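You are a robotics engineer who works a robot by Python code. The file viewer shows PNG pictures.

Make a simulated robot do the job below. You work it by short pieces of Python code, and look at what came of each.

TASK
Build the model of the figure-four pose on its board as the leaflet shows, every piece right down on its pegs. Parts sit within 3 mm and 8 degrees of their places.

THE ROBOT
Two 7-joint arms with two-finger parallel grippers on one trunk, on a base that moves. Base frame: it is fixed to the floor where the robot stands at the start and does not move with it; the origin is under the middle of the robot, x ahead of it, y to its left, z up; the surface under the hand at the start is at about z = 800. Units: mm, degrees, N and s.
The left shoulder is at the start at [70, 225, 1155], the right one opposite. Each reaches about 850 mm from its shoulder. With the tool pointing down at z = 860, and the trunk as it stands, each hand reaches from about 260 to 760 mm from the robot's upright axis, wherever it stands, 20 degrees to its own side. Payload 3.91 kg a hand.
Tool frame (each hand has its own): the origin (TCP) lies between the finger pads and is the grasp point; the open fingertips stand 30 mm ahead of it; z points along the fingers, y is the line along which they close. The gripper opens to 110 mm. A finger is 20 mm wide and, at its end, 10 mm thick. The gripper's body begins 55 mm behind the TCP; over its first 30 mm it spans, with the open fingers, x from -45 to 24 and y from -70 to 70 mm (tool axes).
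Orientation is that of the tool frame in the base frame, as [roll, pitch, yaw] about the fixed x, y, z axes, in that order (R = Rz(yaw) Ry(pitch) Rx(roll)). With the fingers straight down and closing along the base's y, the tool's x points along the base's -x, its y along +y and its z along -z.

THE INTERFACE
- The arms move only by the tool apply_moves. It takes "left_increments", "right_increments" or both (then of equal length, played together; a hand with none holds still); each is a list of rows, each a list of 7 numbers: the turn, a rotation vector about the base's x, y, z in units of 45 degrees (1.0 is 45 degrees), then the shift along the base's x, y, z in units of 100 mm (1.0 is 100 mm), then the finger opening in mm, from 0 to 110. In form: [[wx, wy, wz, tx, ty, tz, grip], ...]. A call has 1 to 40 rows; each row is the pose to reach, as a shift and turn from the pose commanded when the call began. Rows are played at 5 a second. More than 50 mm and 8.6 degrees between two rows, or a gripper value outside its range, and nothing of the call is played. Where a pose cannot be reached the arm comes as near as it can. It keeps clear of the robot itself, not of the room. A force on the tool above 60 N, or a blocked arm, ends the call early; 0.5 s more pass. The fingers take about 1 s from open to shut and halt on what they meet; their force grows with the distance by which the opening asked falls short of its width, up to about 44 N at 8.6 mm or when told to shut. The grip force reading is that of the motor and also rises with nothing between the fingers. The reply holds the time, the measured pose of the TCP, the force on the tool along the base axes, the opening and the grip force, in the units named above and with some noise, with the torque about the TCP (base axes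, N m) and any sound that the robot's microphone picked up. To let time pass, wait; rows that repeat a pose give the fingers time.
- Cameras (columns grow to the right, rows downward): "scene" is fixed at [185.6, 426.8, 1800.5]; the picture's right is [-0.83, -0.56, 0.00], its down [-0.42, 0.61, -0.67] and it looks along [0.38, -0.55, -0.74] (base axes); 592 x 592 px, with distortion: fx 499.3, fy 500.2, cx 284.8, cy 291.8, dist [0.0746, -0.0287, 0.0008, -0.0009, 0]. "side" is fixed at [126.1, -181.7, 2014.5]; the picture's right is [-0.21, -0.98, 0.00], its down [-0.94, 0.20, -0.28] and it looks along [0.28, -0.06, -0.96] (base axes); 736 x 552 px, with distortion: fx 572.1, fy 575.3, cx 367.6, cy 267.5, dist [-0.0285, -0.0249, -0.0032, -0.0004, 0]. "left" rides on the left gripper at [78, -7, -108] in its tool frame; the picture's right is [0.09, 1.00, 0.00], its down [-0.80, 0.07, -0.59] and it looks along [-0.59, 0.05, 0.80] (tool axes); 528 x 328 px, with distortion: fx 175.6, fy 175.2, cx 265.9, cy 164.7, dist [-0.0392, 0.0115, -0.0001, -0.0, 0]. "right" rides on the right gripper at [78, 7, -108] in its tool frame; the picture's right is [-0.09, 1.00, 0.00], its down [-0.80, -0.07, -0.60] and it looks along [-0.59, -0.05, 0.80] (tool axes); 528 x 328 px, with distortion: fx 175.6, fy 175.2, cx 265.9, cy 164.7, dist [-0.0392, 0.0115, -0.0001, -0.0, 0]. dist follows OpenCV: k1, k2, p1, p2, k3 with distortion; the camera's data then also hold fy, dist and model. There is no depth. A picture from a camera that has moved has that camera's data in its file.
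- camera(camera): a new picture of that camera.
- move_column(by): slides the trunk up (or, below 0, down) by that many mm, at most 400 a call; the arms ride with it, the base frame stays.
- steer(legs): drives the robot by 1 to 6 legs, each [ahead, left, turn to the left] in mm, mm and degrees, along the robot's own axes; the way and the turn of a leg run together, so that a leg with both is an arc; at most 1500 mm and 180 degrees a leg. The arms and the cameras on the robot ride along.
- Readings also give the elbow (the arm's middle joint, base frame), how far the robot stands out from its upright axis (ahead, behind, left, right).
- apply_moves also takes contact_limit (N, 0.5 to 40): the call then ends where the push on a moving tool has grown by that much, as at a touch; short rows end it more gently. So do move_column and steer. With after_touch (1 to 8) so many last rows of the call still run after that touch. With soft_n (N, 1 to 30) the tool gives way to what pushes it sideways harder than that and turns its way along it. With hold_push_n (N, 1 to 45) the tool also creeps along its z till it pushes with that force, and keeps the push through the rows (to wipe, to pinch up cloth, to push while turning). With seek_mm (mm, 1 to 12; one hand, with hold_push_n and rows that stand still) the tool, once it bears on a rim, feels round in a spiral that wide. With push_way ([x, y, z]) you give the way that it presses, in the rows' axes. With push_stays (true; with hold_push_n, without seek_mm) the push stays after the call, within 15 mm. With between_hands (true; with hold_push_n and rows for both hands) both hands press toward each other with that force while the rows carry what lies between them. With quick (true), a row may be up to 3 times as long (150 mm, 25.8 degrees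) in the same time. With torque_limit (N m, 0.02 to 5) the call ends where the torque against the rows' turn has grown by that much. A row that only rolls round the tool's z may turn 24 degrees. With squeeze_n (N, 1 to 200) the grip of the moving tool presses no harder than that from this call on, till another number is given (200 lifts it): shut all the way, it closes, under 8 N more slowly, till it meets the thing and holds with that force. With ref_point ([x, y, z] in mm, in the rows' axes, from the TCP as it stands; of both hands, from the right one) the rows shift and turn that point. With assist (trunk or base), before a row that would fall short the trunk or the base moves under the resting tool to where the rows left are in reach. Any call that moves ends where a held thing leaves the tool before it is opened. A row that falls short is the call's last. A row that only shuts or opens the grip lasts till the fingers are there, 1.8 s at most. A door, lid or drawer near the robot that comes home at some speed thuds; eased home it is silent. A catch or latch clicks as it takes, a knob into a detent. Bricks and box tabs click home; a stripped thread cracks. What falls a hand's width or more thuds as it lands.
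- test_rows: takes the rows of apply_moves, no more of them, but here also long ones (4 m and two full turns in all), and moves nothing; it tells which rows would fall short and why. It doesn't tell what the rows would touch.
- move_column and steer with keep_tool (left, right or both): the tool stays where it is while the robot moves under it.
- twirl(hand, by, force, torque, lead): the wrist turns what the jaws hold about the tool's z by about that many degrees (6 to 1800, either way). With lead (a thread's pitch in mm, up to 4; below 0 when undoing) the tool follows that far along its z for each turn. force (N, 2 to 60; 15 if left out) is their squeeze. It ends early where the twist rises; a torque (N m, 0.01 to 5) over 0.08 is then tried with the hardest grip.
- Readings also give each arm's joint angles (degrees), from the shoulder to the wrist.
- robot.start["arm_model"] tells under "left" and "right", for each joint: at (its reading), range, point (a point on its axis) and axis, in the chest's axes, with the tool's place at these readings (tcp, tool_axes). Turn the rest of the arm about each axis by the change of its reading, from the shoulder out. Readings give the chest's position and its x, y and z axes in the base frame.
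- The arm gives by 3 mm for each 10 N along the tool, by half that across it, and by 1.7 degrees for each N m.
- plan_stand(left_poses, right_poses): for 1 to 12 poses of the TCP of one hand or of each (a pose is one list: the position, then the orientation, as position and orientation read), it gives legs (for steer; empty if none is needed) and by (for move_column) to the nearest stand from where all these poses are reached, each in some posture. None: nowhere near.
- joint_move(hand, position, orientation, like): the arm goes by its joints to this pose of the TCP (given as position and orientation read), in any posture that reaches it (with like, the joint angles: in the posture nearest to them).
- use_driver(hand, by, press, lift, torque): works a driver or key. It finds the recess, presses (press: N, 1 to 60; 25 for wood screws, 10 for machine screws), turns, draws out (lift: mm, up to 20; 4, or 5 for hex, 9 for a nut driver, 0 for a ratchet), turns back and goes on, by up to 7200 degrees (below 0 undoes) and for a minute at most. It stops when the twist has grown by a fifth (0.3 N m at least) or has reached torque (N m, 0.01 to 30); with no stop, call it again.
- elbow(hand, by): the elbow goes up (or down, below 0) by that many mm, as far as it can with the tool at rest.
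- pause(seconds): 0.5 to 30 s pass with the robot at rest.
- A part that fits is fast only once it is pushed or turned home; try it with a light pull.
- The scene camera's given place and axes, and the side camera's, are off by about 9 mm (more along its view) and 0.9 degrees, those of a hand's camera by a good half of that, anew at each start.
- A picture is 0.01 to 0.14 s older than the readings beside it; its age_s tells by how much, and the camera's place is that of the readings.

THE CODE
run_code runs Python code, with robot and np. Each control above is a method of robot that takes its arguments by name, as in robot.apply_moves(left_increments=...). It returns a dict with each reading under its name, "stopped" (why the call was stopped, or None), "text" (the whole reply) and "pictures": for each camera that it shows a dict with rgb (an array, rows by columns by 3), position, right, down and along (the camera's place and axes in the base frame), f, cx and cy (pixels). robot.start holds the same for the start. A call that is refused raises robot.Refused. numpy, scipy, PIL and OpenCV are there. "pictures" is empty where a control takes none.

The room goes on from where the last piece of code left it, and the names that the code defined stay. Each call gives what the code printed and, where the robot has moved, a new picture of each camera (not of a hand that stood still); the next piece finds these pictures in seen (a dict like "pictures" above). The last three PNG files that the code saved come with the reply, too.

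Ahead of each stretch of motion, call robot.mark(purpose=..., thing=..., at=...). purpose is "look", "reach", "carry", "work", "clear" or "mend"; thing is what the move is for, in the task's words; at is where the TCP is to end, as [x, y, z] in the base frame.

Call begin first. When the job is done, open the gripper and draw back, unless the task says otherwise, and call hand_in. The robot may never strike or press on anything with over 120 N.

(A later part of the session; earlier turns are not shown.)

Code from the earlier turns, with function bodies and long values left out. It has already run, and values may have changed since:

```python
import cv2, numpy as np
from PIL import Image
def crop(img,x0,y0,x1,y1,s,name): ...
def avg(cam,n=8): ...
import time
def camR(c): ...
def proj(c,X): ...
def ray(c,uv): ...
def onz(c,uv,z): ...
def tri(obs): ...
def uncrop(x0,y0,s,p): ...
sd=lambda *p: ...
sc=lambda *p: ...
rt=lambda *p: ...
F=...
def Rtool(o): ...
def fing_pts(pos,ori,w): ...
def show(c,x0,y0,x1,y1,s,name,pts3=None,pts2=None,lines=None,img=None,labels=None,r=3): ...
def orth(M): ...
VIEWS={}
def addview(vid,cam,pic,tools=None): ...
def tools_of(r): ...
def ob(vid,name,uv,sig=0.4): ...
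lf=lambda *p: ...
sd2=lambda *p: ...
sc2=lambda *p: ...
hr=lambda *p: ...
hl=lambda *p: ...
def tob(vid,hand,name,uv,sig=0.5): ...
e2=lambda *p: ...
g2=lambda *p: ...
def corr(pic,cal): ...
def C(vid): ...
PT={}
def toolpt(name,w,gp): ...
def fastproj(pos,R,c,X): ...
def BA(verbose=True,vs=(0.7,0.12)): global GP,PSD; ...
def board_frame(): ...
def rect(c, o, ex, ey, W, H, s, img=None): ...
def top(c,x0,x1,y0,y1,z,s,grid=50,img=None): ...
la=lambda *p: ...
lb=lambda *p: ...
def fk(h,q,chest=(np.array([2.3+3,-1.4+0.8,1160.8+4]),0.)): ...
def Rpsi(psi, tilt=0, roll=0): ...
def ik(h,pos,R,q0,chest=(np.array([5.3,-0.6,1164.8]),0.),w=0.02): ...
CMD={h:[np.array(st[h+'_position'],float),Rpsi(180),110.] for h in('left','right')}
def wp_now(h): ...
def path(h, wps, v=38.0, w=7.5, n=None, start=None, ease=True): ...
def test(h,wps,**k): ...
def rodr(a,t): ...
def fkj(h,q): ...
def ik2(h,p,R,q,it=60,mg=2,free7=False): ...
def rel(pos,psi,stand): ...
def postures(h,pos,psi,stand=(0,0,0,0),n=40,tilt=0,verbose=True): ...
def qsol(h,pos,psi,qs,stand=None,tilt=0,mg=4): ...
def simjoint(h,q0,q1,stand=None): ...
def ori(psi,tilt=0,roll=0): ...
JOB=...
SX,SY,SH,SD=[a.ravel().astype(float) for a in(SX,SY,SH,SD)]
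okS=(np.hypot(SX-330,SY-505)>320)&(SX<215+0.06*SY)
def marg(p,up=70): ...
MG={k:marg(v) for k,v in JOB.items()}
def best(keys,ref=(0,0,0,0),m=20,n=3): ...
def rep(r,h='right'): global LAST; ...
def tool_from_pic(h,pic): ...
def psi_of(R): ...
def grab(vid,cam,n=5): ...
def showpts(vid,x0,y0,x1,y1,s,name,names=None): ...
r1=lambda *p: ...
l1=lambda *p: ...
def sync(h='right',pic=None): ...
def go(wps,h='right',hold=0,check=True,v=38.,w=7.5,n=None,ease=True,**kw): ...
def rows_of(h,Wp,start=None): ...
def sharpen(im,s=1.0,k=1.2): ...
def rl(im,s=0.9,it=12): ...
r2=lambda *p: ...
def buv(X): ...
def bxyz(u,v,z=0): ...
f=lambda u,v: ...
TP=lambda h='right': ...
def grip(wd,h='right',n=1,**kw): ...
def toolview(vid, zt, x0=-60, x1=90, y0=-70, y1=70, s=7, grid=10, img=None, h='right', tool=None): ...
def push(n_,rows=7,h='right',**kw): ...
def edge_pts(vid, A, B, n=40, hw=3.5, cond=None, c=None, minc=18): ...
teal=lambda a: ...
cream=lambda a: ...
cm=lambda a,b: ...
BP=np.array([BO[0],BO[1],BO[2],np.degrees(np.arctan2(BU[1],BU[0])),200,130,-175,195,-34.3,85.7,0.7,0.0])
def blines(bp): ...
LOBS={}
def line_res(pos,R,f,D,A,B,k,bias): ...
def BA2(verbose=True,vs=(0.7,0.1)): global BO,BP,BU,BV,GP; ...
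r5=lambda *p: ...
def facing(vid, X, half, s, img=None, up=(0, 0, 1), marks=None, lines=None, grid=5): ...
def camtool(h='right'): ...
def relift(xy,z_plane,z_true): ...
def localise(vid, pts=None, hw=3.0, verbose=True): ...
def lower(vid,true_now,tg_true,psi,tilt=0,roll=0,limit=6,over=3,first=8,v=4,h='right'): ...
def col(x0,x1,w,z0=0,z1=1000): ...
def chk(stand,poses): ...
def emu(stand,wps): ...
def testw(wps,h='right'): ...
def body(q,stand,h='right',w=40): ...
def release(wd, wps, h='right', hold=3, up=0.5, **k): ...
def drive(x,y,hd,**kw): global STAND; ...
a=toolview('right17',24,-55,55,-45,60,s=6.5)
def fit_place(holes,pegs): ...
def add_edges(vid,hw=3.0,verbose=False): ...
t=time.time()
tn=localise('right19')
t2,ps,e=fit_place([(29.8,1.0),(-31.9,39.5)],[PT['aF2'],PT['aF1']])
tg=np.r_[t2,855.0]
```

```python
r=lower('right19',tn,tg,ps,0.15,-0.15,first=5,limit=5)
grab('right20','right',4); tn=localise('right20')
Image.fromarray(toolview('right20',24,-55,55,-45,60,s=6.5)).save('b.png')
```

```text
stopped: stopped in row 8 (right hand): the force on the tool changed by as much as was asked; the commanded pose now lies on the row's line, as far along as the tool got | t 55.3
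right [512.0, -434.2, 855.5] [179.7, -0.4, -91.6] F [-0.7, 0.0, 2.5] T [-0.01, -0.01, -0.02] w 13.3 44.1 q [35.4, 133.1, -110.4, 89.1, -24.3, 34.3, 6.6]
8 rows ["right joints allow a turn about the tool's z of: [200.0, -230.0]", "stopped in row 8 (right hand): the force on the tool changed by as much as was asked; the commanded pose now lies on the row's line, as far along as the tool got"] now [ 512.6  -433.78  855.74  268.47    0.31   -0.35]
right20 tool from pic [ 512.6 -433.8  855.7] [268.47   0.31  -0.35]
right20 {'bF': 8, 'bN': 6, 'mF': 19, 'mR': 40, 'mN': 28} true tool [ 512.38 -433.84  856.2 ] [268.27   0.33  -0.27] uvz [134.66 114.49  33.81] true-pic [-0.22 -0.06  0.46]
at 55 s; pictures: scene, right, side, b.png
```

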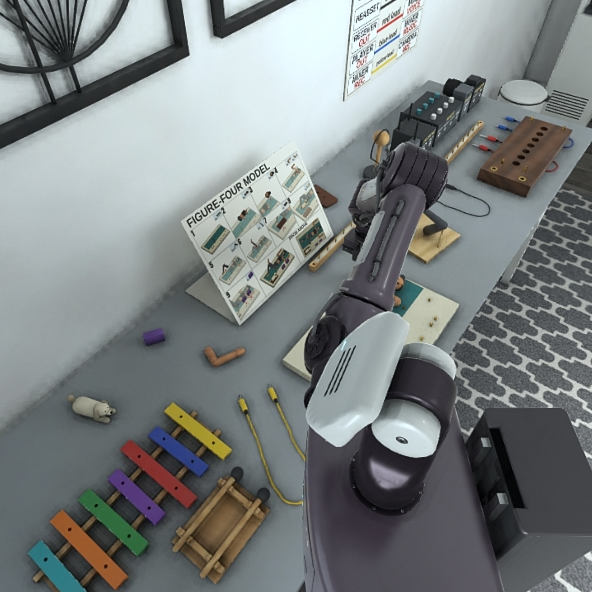

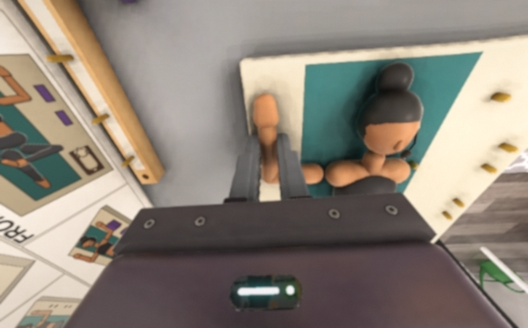

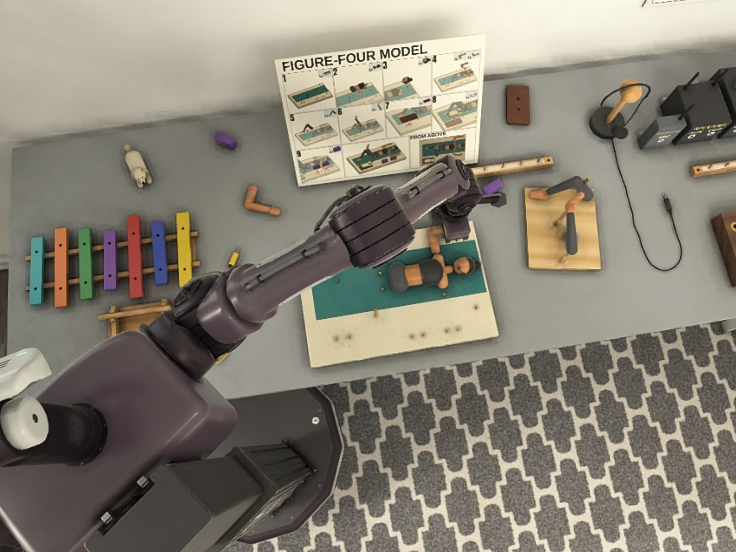

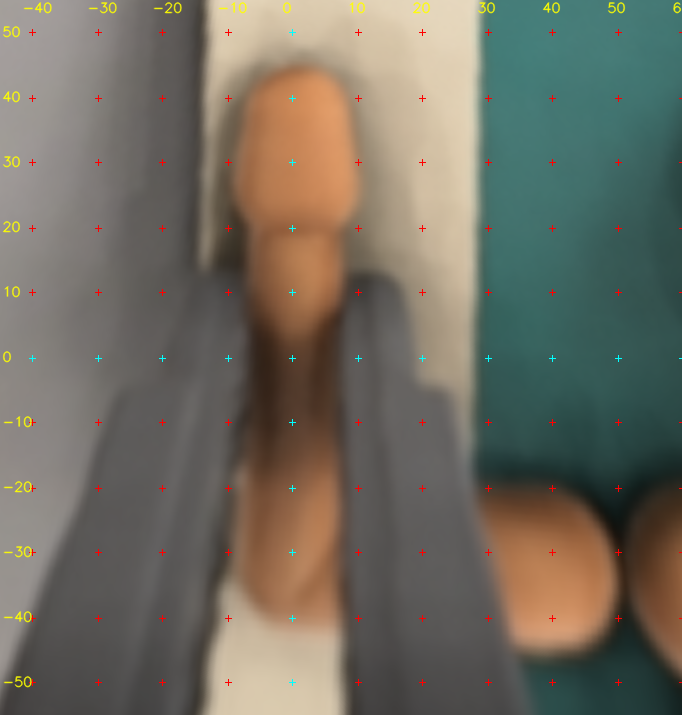

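```python
p=CMD['right'][0]
robot.mark(purpose='clear',thing='arm (far one)',at=[float(p[0]),float(p[1]),895])
r=release(32,[[p[0],p[1],897,268,0,0,34]],v=30)
grab('right21','right',4); localise('right21')
showpts('right21',80,0,480,230,3.6,'a.png',list(F))
robot.mark(purpose='reach',thing='arm (near one)',at=[659.3,-43.1,832.5])
r=go([[560,-320,910,261,0,0,36],[650,-75,895,246,0,0,36],[659.3,-43.1,862,244.7,0,0,36],[659.3,-43.1,833,244.7,0,0,36]])
grab('right22','right',4)
Image.fromarray(toolview('right22',24,-55,55,-60,45,s=6.5)).save('b.png')
```

```text
stopped: None | t 57.8
right [511.5, -433.4, 898.0] [-179.9, 0.1, -91.8] F [-0.4, 0.8, -0.2] T [0.01, -0.02, -0.02] w 34.0 0.0 q [31.9, 138.1, -106.4, 91.1, -26.0, 38.3, 5.9]
7 rows now [ 513.22 -433.21  896.83  268.3    -0.07    0.22]
right21 tool from pic [ 513.2 -433.2  896.8] [268.3   -0.07   0.22]
right21 {'bF': 36, 'bN': 44, 'mF': 21, 'mR': 38, 'mN': 41} true tool [ 512.33 -433.08  897.25] [268.29  -0.15   0.12] uvz [133.9  114.4   74.87] true-pic [-0.89  0.13  0.42]
stopped: None | t 61.2
right [660.0, -40.1, 833.4] [179.9, -0.1, -115.7] F [-0.9, -0.1, 0.9] T [-0.02, 0.02, 0.02] w 36.0 0.0 q [14.8, 110.6, -43.1, 121.7, -56.8, 3.6, 82.0]
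15 rows ["right joints allow a turn about the tool's z of: [90.0, -270.0]"] now [661.04 -40.97 833.92 244.41  -0.01   0.02]
right22 tool from pic [661.  -41.  833.9] [244.41  -0.01   0.02]
at 61 s; pictures: scene, right, side, a.png, b.png
```

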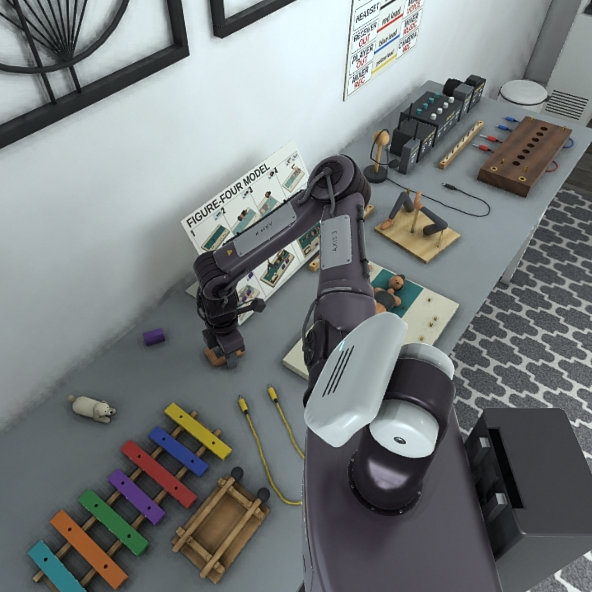

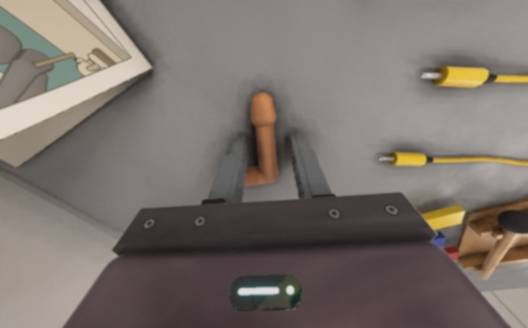

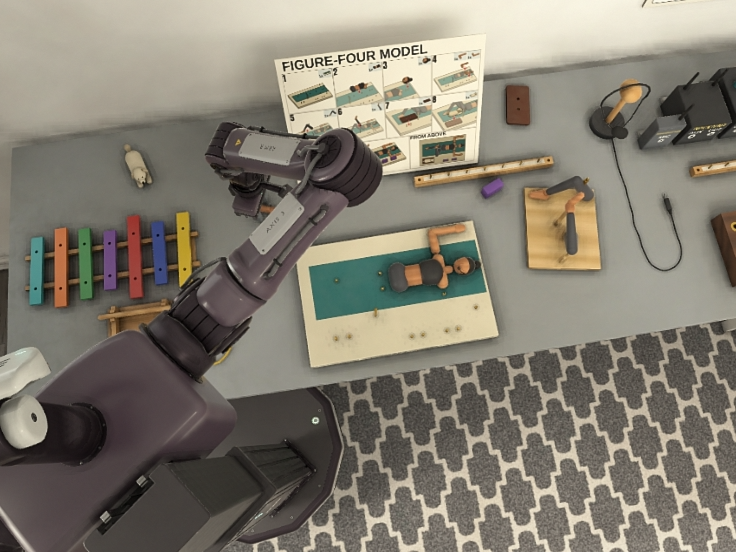

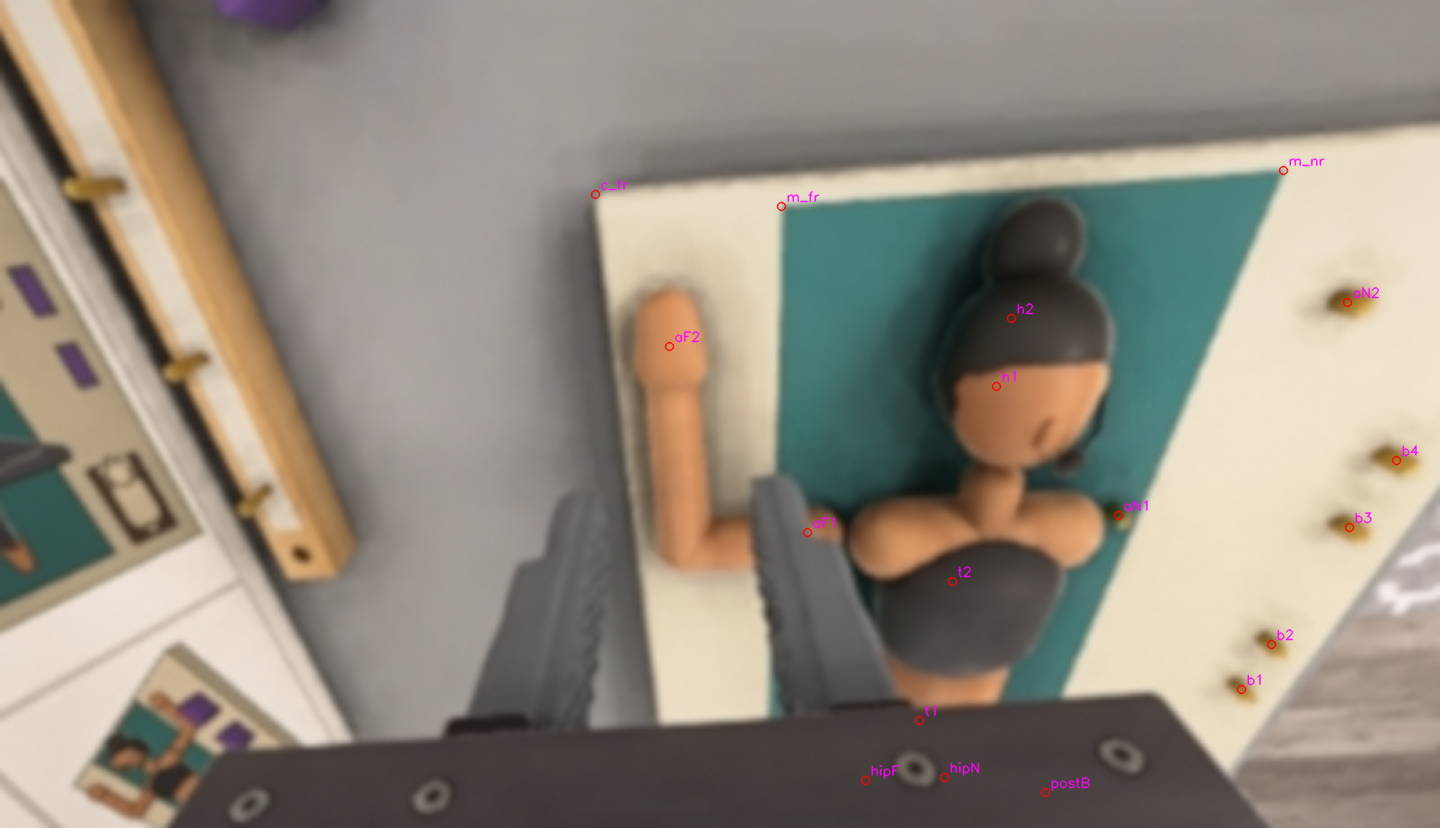

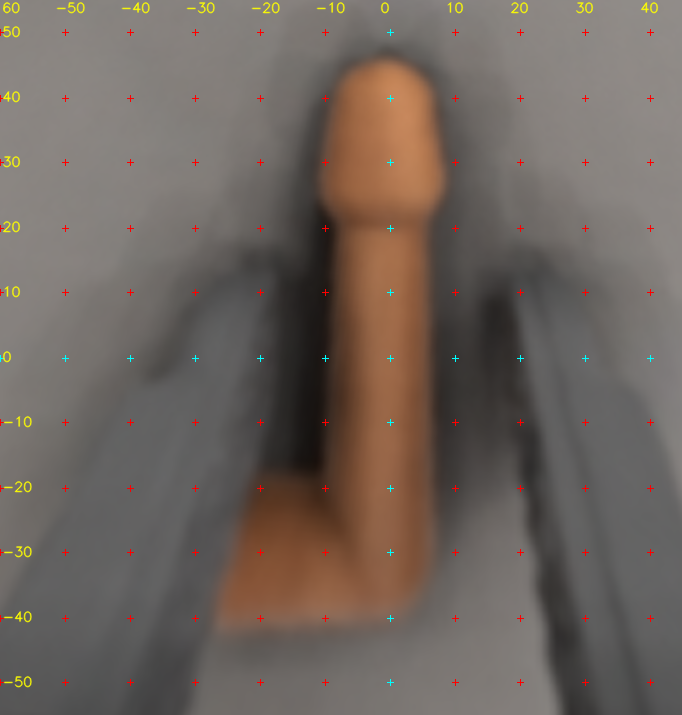

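```python
r=grip(0,squeeze_n=40)
grab('right23','right',4)
Image.fromarray(toolview('right23',24,-55,55,-60,45,s=6.5)).save('a.png')
a=show(C('side0'),515,165,615,280,7.5,None); b=show(C('scene2'),368,180,468,270,9,None)
b=np.vstack([b,np.zeros((a.shape[0]-b.shape[0],b.shape[1],3),np.uint8)])
Image.fromarray(np.hstack([a,b])).save('b.png')
show(C('right1'),0,0,150,190,7,'c.png',img=rl(VIEWS['right1']['pic']['f32']).astype(np.uint8))
```

```text
stopped: None | t 62.0
right [659.4, -41.1, 833.5] [179.9, -0.1, -115.7] F [-0.2, 0.5, 0.0] T [0.01, -0.02, 0.01] w 13.2 43.6 q [14.8, 110.6, -42.9, 121.7, -57.0, 3.7, 82.1]
now [660.07 -41.19 835.27 244.54   0.09  -0.06]
right23 tool from pic [660.1 -41.2 835.3] [244.54   0.09  -0.06]
at 62 s; pictures: scene, right, side, a.png, b.png, c.png
```

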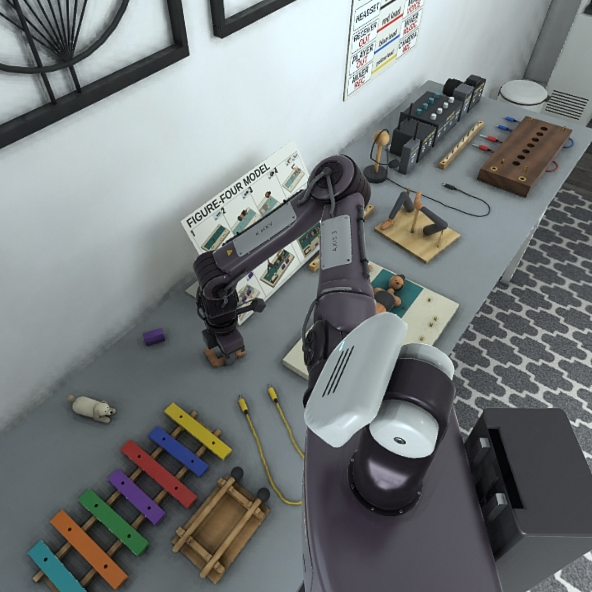

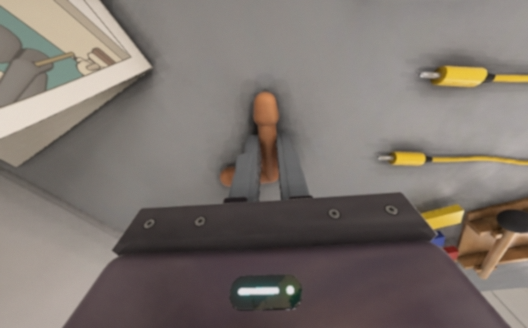

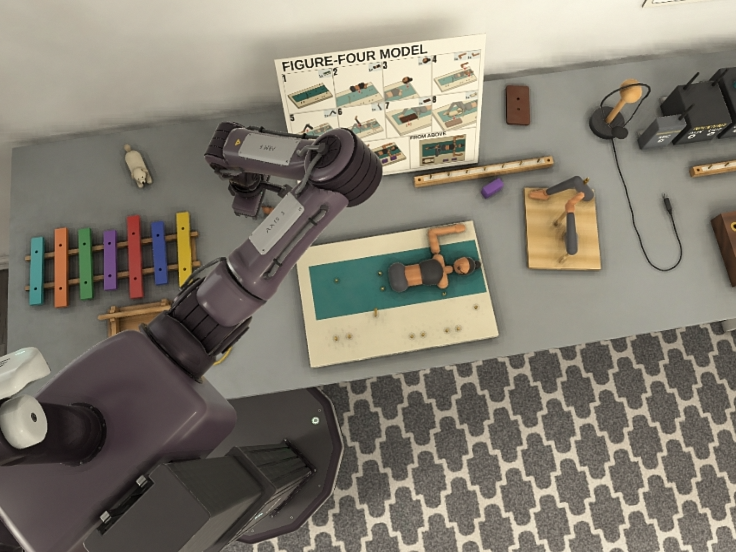

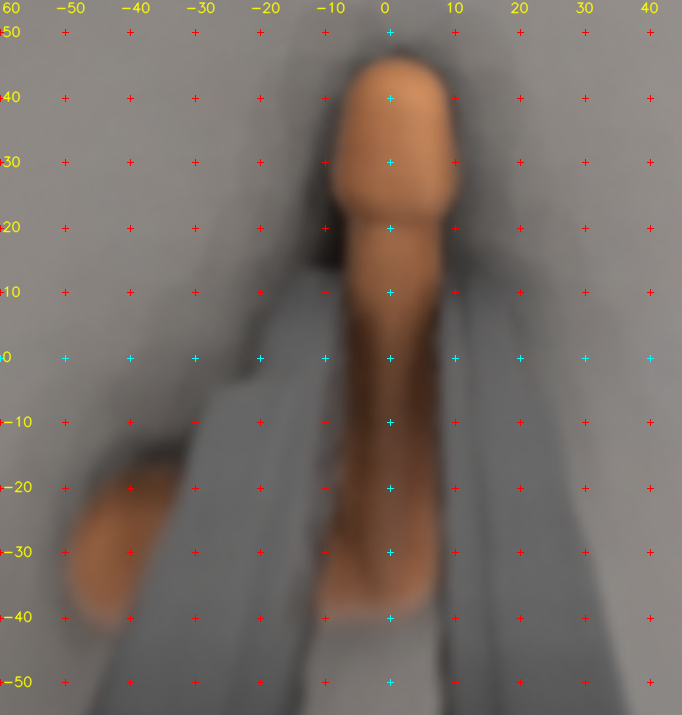

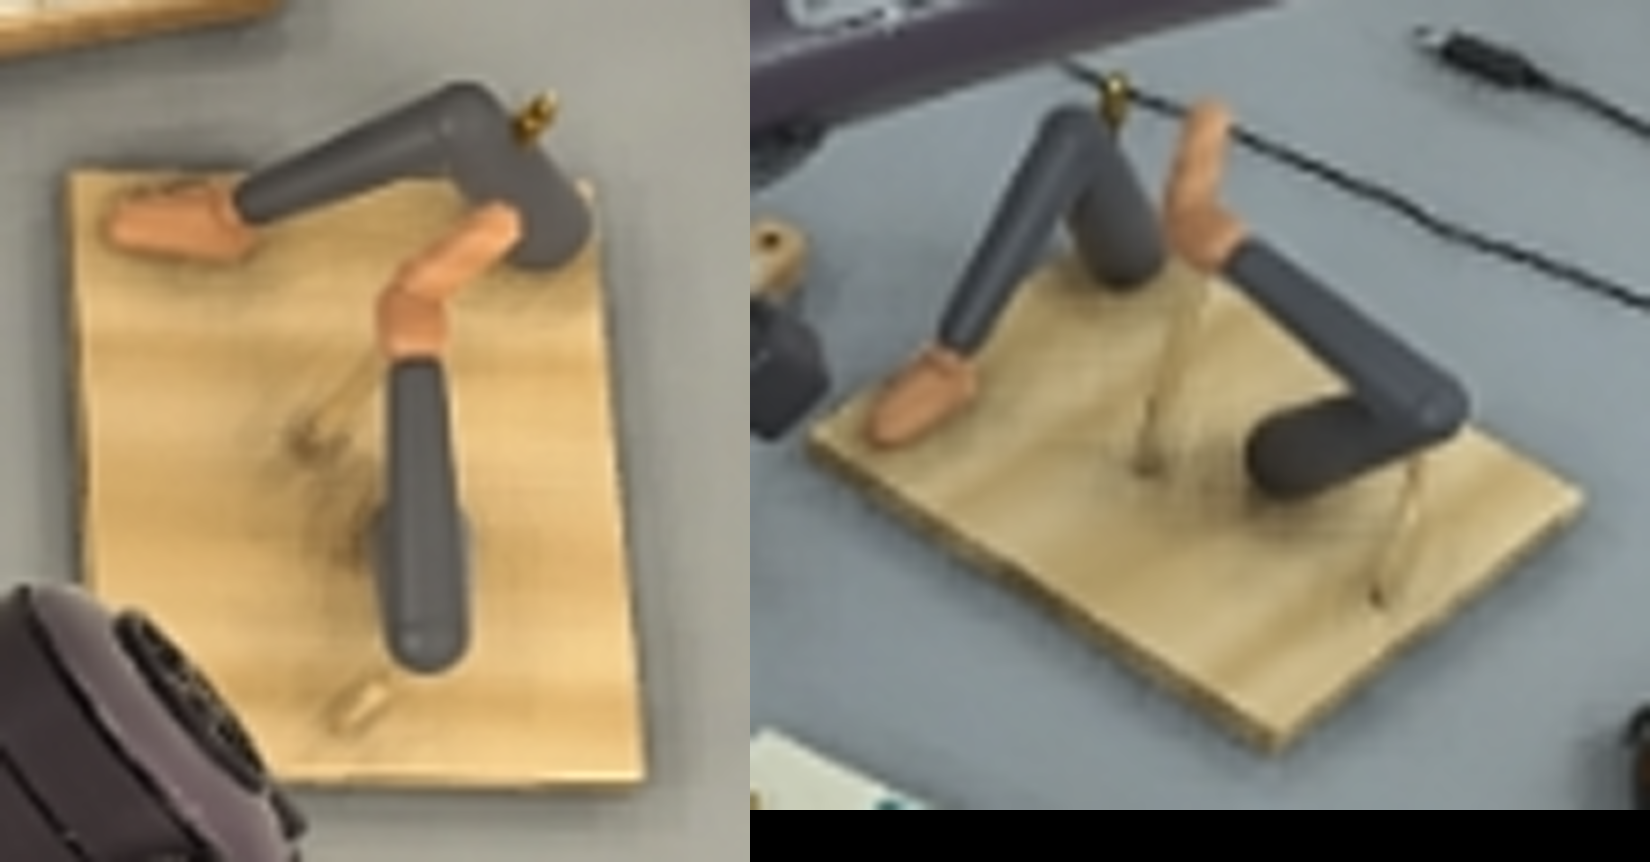

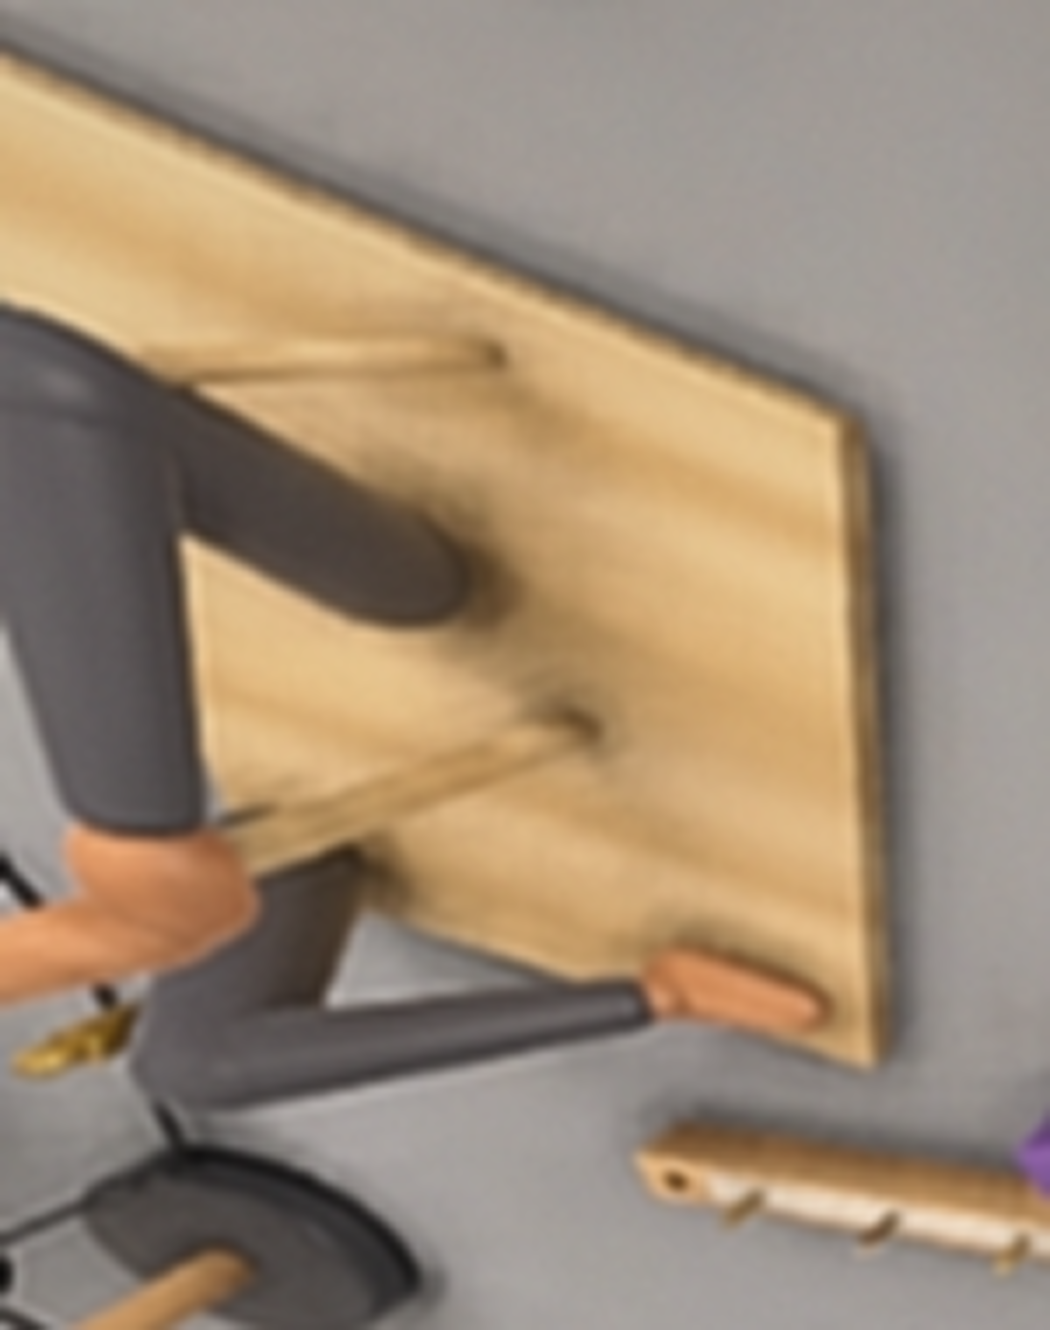

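```python
s_=lambda *p:(C('side0'),uncrop(515,165,7.5,p)); c_=lambda *p:(C('scene2'),uncrop(368,180,9,(p[0]-750,p[1]))); h_=lambda *p:(C('right1'),uncrop(0,0,7,p))
LG={}
for nm,L in{'h_fl':[s_(72,171),c_(808,432),h_(872,1066)],'h_nl':[c_(1279,735),h_(840,422)],'h_nr':[s_(647,779),c_(1585,492)],
 'pk':[s_(343,720),c_(1379,596),h_(490,355)],'pa':[s_(308,440),c_(1148,462),h_(572,727)],
 'knee1':[s_(463,122),c_(1072,138),h_(195,1050)],'hip1':[s_(540,222),c_(1120,245)],'pegtip':[s_(551,97),c_(1118,75),h_(22,1068)],
 'ank1':[s_(247,205),c_(957,345),h_(640,1000)],'toe1':[s_(128,225),c_(892,425),h_(800,1007)],
 'knee2':[s_(428,633),c_(1432,403),h_(55,385)],'hip2':[s_(422,535),c_(1291,454),h_(405,565)],'ank2':[s_(412,318),c_(1205,232),h_(160,880)],'toe2':[s_(497,224),c_(1210,122)],
 'cuff2':[s_(416,372),c_(1250,262),h_(135,795)]}.items():
    X,r_=tri(L); LG[nm]=X; print(nm,np.round(X,1),r_)
```

```text
h_fl [ 579.7 -640.7  810.5] [array([0.1, 0.1]), array([-0.1, -0. ]), array([0.1, 0.1])]
h_nl [ 395.6 -595.7  809.8] [array([0.1, 0.1]), array([0. , 0.2])]
h_nr [ 358.9 -751.8  809.6] [array([0., 0.]), array([-0., -0.])]
pk [ 394.7 -668.7  810.8] [array([0. , 0.3]), array([-0.2,  0.1]), array([-0.5,  0.2])]
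pa [ 479.6 -683.9  814.1] [array([0.2, 0.2]), array([0.1, 0. ]), array([0.4, 0.5])]
knee1 [ 539.  -724.8  892.2] [array([0.6, 0.3]), array([ 0.6, -0. ]), array([2.5, 1.3])]
hip1 [ 530.6 -771.2  820.6] [array([-0. , -0.2]), array([0.1, 0.1])]
pegtip [ 536.3 -744.1  906.2] [array([0.1, 0.2]), array([ 0.1, -0.2]), array([0.9, 0.2])]
ank1 [ 549.3 -680.2  833.6] [array([0.1, 0.2]), array([-0., -0.]), array([0.2, 0.1])]
toe1 [ 555.3 -649.1  818.9] [array([0.2, 0.4]), array([-0.2,  0. ]), array([-0. ,  0.3])]
knee2 [ 396.3 -667.6  889.5] [array([0. , 0.1]), array([-0.1,  0.4]), array([-1.2,  0.3])]
hip2 [ 442.8 -706.3  816.9] [array([-0. ,  0.3]), array([-0.6,  0.5]), array([-2. , -0.1])]
ank2 [ 480.2 -683.7  908.2] [array([0.1, 0.2]), array([ 0.1, -0. ]), array([0.6, 0.4])]
toe2 [ 493.7 -704.5  931.1] [array([0.1, 0.4]), array([-0.2, -0.2])]
cuff2 [ 464.3 -681.3  905.1] [array([0.3, 0.7]), array([-0.2, -0. ]), array([0.6, 0.9])]
at 62 s; pictures: none, as the robot has not moved
```

```python
JOB.update({'aAD':[335,-426,855],'l1P':[539,-725,900],'l1D':[450,-224,914],'l2P':[440,-676,915],'l2D':[408,-243,928]})
for k in['aAD','l1P','l1D','l2P','l2D']: MG[k]=marg(JOB[k])
g=np.min([MG[k] for k in['aAD','l1P','l1D','l2P','l2D']],0); g[~okS|(SD!=0)]=-99
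for hd in(-10,-5,0,5,10,15,20):
    m=SH==hd; j=np.argmax(np.where(m,g,-99)); print(hd,SX[j],SY[j],round(g[j]))
PS={'aAD':(JOB['aAD'],268),'l1P':(JOB['l1P'],256),'l1D':(JOB['l1D'],267),'l2P':(JOB['l2P'],170),'l2D':(JOB['l2D'],181)}
for s2 in[(30,-70,5,0),(0,-90,10,0),(60,-60,0,0)]:
    print(s2); chk(s2,PS)
```

```text
-10 120.0 -20.0 13
-5 70.0 -50.0 17
0 60.0 -50.0 22
5 30.0 -70.0 27
10 0.0 -90.0 31
15 -40.0 -130.0 37
20 -50.0 -130.0 38
(30, -70, 5, 0)
aAD [ 268. -381.] [(9, [40, 105, -57, 135, -71, -3, 40]), (3, [22, 126, -30, 141, -61, 17, 46])]
l1P [ 445. -697.] [(9, [-57, 130, -12, 50, -27, 58, 36]), (15, [-51, 132, -9, 45, -49, 63, 18])]
l1D [ 400. -190.] [(9, [-52, 138, 48, 123, -63, 16, 82]), (9, [-39, 138, 49, 123, -68, 29, 81])]
l2P [ 350. -639.] [(15, [-13, 119, -23, 82, -56, 33, 104]), (15, [-8, 127, -24, 81, -62, 41, 101])]
l2D [ 356. -205.] [(12, [-52, 128, 54, 132, -72, 14, 169]), (12, [-33, 131, 50, 132, -72, 30, 169])]
(0, -90, 10, 0)
aAD [ 266. -389.] [(9, [21, 112, -43, 135, -61, 1, 45]), (3, [23, 127, -32, 140, -61, 18, 49])]
l1P [ 415. -719.] [(12, [-54, 128, -18, 51, -22, 59, 41]), (15, [-50, 129, -11, 44, -51, 63, 18])]
l1D [ 415. -210.] [(12, [-53, 135, 48, 119, -66, 15, 81]), (12, [-41, 135, 50, 120, -72, 27, 80])]
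l2P [ 326. -654.] [(15, [-7, 119, -30, 82, -56, 33, 106]), (15, [-4, 126, -29, 81, -62, 41, 103])]
l2D [ 370. -222.] [(12, [-38, 135, 35, 130, -58, 18, 172]), (12, [-27, 133, 40, 130, -67, 32, 170])]
(60, -60, 0, 0)
aAD [ 270. -366.] [(6, [2, 118, -28, 138, -53, 2, 43]), (3, [31, 113, -32, 141, -76, 14, 42])]
l1P [ 474. -665.] [(9, [-57, 134, -12, 54, -22, 57, 39]), (12, [-52, 135, -4, 46, -52, 61, 15])]
l1D [ 385. -164.] [(6, [-53, 141, 51, 125, -63, 15, 83]), (9, [-46, 138, 59, 125, -73, 27, 81])]
l2P [ 375. -616.] [(15, [-18, 120, -17, 83, -55, 33, 104]), (15, [-12, 127, -18, 82, -62, 41, 100])]
l2D [ 343. -183.] [(9, [-55, 130, 59, 134, -72, 14, 170]), (9, [-39, 131, 59, 134, -75, 30, 169])]
at 62 s; pictures: none, as the robot has not moved
```

```python
HA=[(30.4,1.0),(-29.8,-40.0)]
t2,ps,e=fit_place(HA,[PT['aN2'],PT['aN1']]); tg=np.r_[t2,857.0]; print(tg,ps,e,buv(tg))
def pre(stand_to,w_):
    # pose, at the present stand, that rides to w_ at the new stand
    return emu(stand_to,[w_])[0]
S3=(0,-85,10,0)
wl=pre(S3,[tg[0]+4,tg[1],925,ps,0,0,0]); print(np.round(wl))
robot.mark(purpose='carry',thing='arm (near one)',at=[float(a) for a in tg])
r=go([[659,-40.5,862,246,0,0,0],wl])
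r=drive(*S3[:3])
```

```text
[ 334.64501706 -424.30613318  857.        ] 268.55400927318436 [[-0.08 -0.11]
 [ 0.08  0.11]] [133.66428016 -63.50022023  34.61255786]
[605.  -5. 925. 293.   0.   0.   0.]
stopped: None | t 64.8
right [601.7, -7.1, 921.1] [179.8, 0.2, -67.5] F [-0.7, 0.4, -0.8] T [-0.03, 0.03, 0.01] w 13.2 43.9 q [21.7, 126.2, -34.5, 139.6, -58.9, 15.5, 47.8]
9 rows ["right joints allow a turn about the tool's z of: [120.0, -220.0]"] now [602.74  -6.9  922.63 292.64  -0.26  -0.18]
leg [-242.1 -176.6  -24. ]
stopped: None | t 67.3
right [338.0, -421.4, 921.0] [179.9, 0.2, -91.2] F [0.0, 0.0, -0.3] T [0.01, 0.01, 0.0] w 13.2 44.0 q [21.8, 126.3, -34.6, 139.7, -58.8, 15.5, 47.8]
stand [6.9, -86.2, 10.30535892129147, 0] [6.0, -83.8, 1157.4] now [ 337.48 -421.43  921.91  268.86   -0.23   -0.04]
at 67 s; pictures: scene, right, left, side
```

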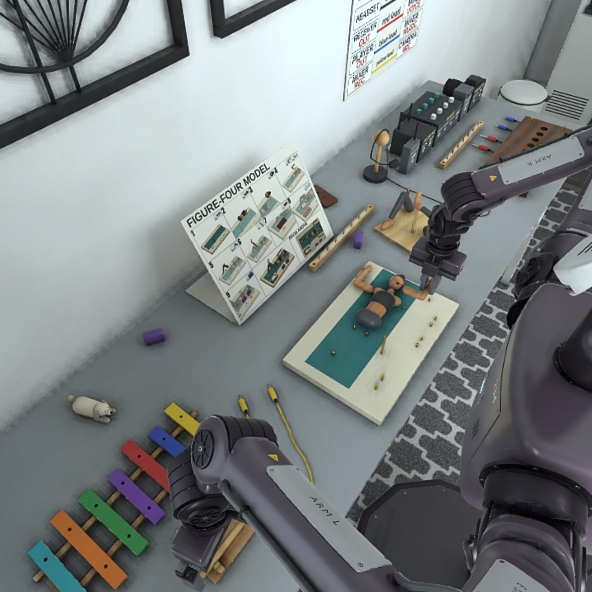

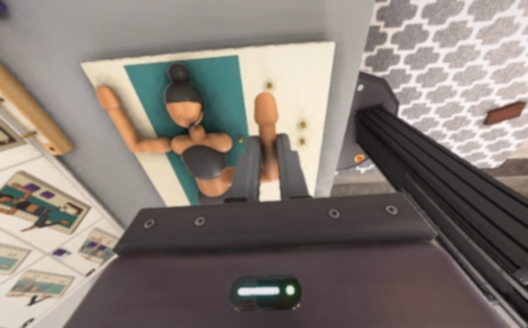

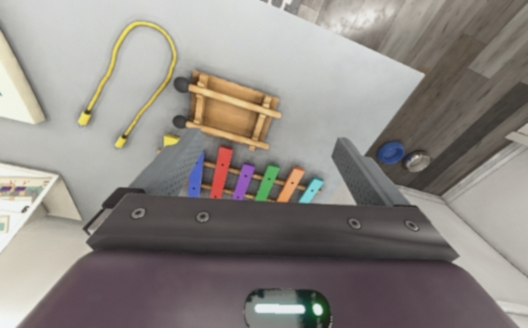

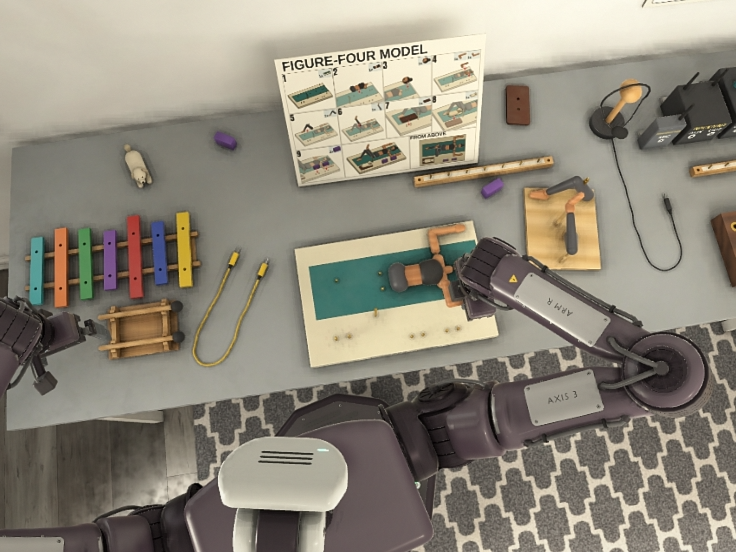

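```python
grab('right24','right',4); p,Rt=localise('right24'); off=CMD['right'][0]-p
r=go([[tg[0]+off[0],tg[1]+off[1],tg[2]+17+off[2],ps,0.05,0,0]],v=20)
grab('right25','right',5); tn=localise('right25'); print(buv(tg))
showpts('right25',80,0,480,230,3.6,'a.png',list(F))
Image.fromarray(toolview('right25',24,-55,55,-60,45,s=6.5)).save('b.png')
```

```text
right24 tool from pic [ 337.5 -421.4  921.9] [268.86  -0.23  -0.04]
right24 {'bF': 31, 'bN': 49, 'mF': 46, 'mN': 22} true tool [ 338.02 -421.33  922.57] [268.84  -0.3   -0.03] uvz [130.53 -60.27 100.18] true-pic [0.54 0.1  0.67]
stopped: None | t 68.6
right [335.0, -424.3, 872.1] [-180.0, 0.0, -91.7] F [0.6, 0.5, -1.1] T [-0.01, 0.0, 0.0] w 13.2 44.2 q [16.5, 120.4, -39.6, 137.7, -55.3, 5.5, 46.6]
5 rows ["right joints allow a turn about the tool's z of: [120.0, -220.0]"] now [ 334.66 -424.03  873.81  268.45    0.06   -0.03]
right25 tool from pic [ 334.7 -424.   873.8] [268.45   0.06  -0.03]
right25 {'bF': 17, 'bN': 36, 'mF': 30, 'mR': 38, 'mN': 19} true tool [ 335.78 -424.21  873.77] [268.35   0.09  -0.05] uvz [133.51 -62.37  51.38] true-pic [ 1.12 -0.17 -0.04]
[133.66428016 -63.50022023  34.61255786]
at 69 s; pictures: scene, right, side, a.png, b.png
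```

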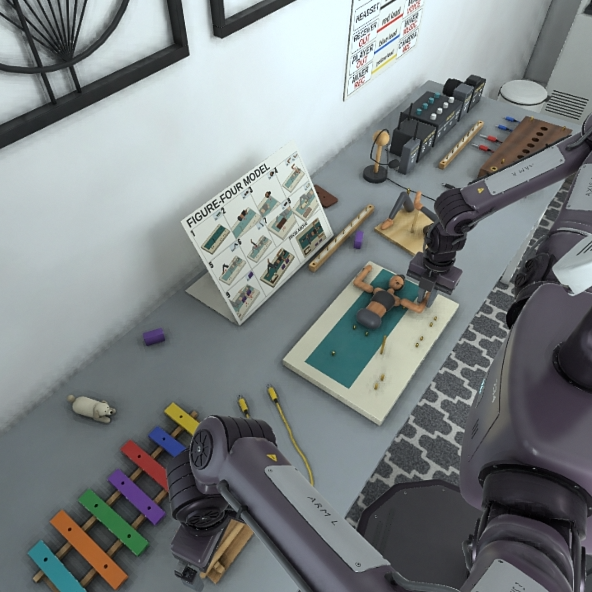

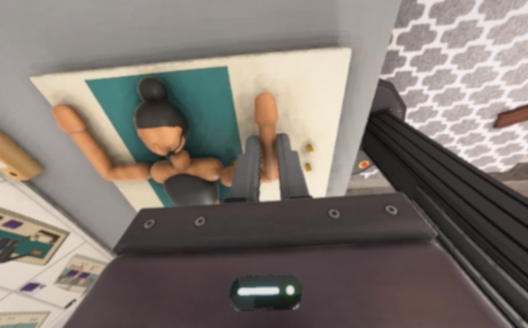

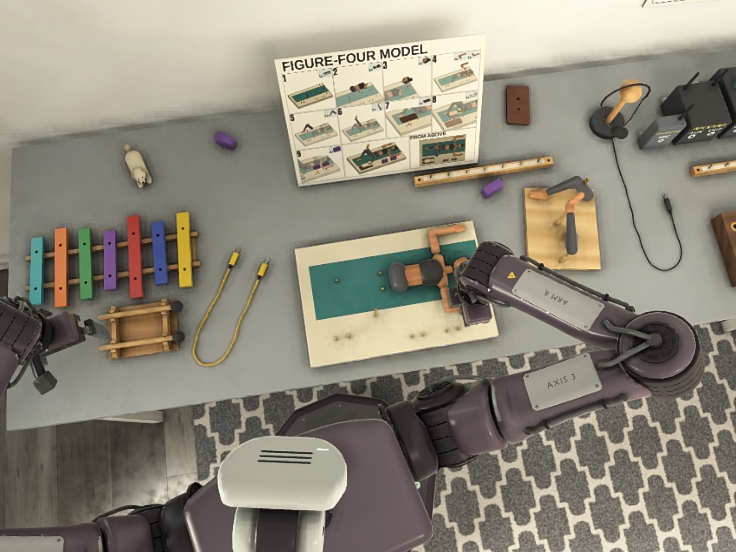

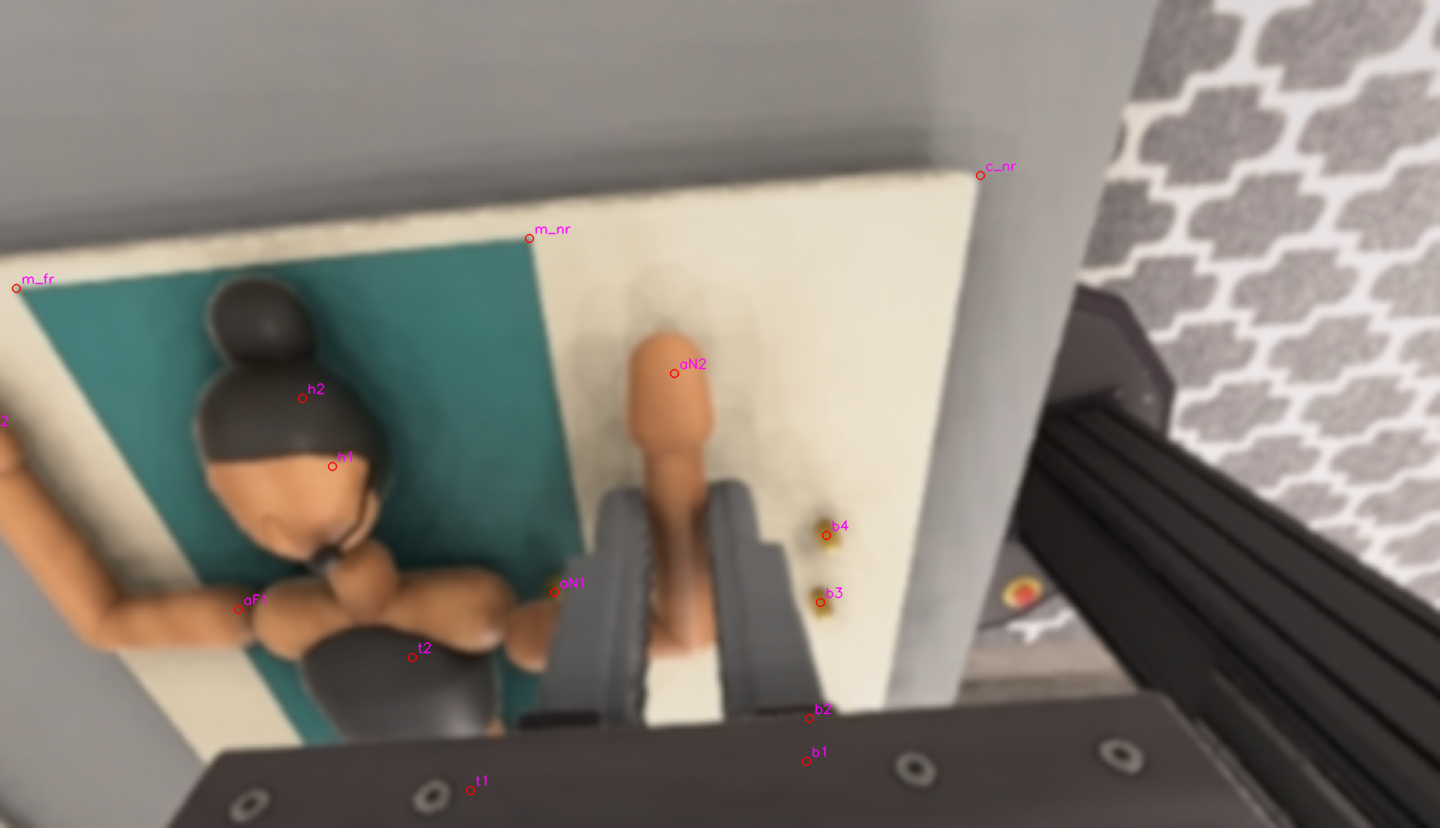

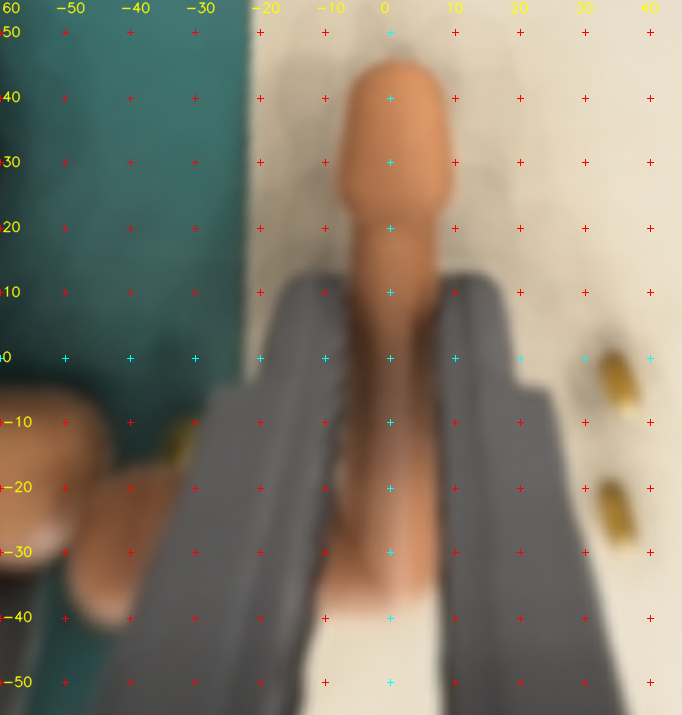

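```python
r=lower('right25',tn,tg,ps,0.05,0,first=4,limit=5)
grab('right26','right',4); tn=localise('right26')
Image.fromarray(toolview('right26',24,-55,55,-60,45,s=6.5)).save('b.png')
```

```text
stopped: stopped in row 7 (right hand): the force on the tool changed by as much as was asked; the commanded pose now lies on the row's line, as far along as the tool got | t 70.5
right [333.6, -424.5, 856.4] [180.0, -0.2, -91.4] F [-1.6, -2.3, 2.0] T [0.04, -0.02, -0.07] w 13.2 44.3 q [14.6, 118.0, -40.6, 136.6, -54.5, 2.5, 45.6]
7 rows ["right joints allow a turn about the tool's z of: [130.0, -220.0]", "stopped in row 7 (right hand): the force on the tool changed by as much as was asked; the commanded pose now lies on the row's line, as far along as the tool got"] now [ 333.86 -423.97  858.8   268.8     0.22   -0.09]
right26 tool from pic [ 333.9 -424.   858.8] [268.8    0.22  -0.09]
right26 {'bF': 18, 'bN': 32, 'mF': 25, 'mR': 39, 'mN': 17} true tool [ 334.35 -424.55  857.84] [268.74   0.22  -0.15] uvz [133.92 -63.78  35.46] true-pic [ 0.49 -0.58 -0.95]
at 71 s; pictures: scene, right, side, b.png
```

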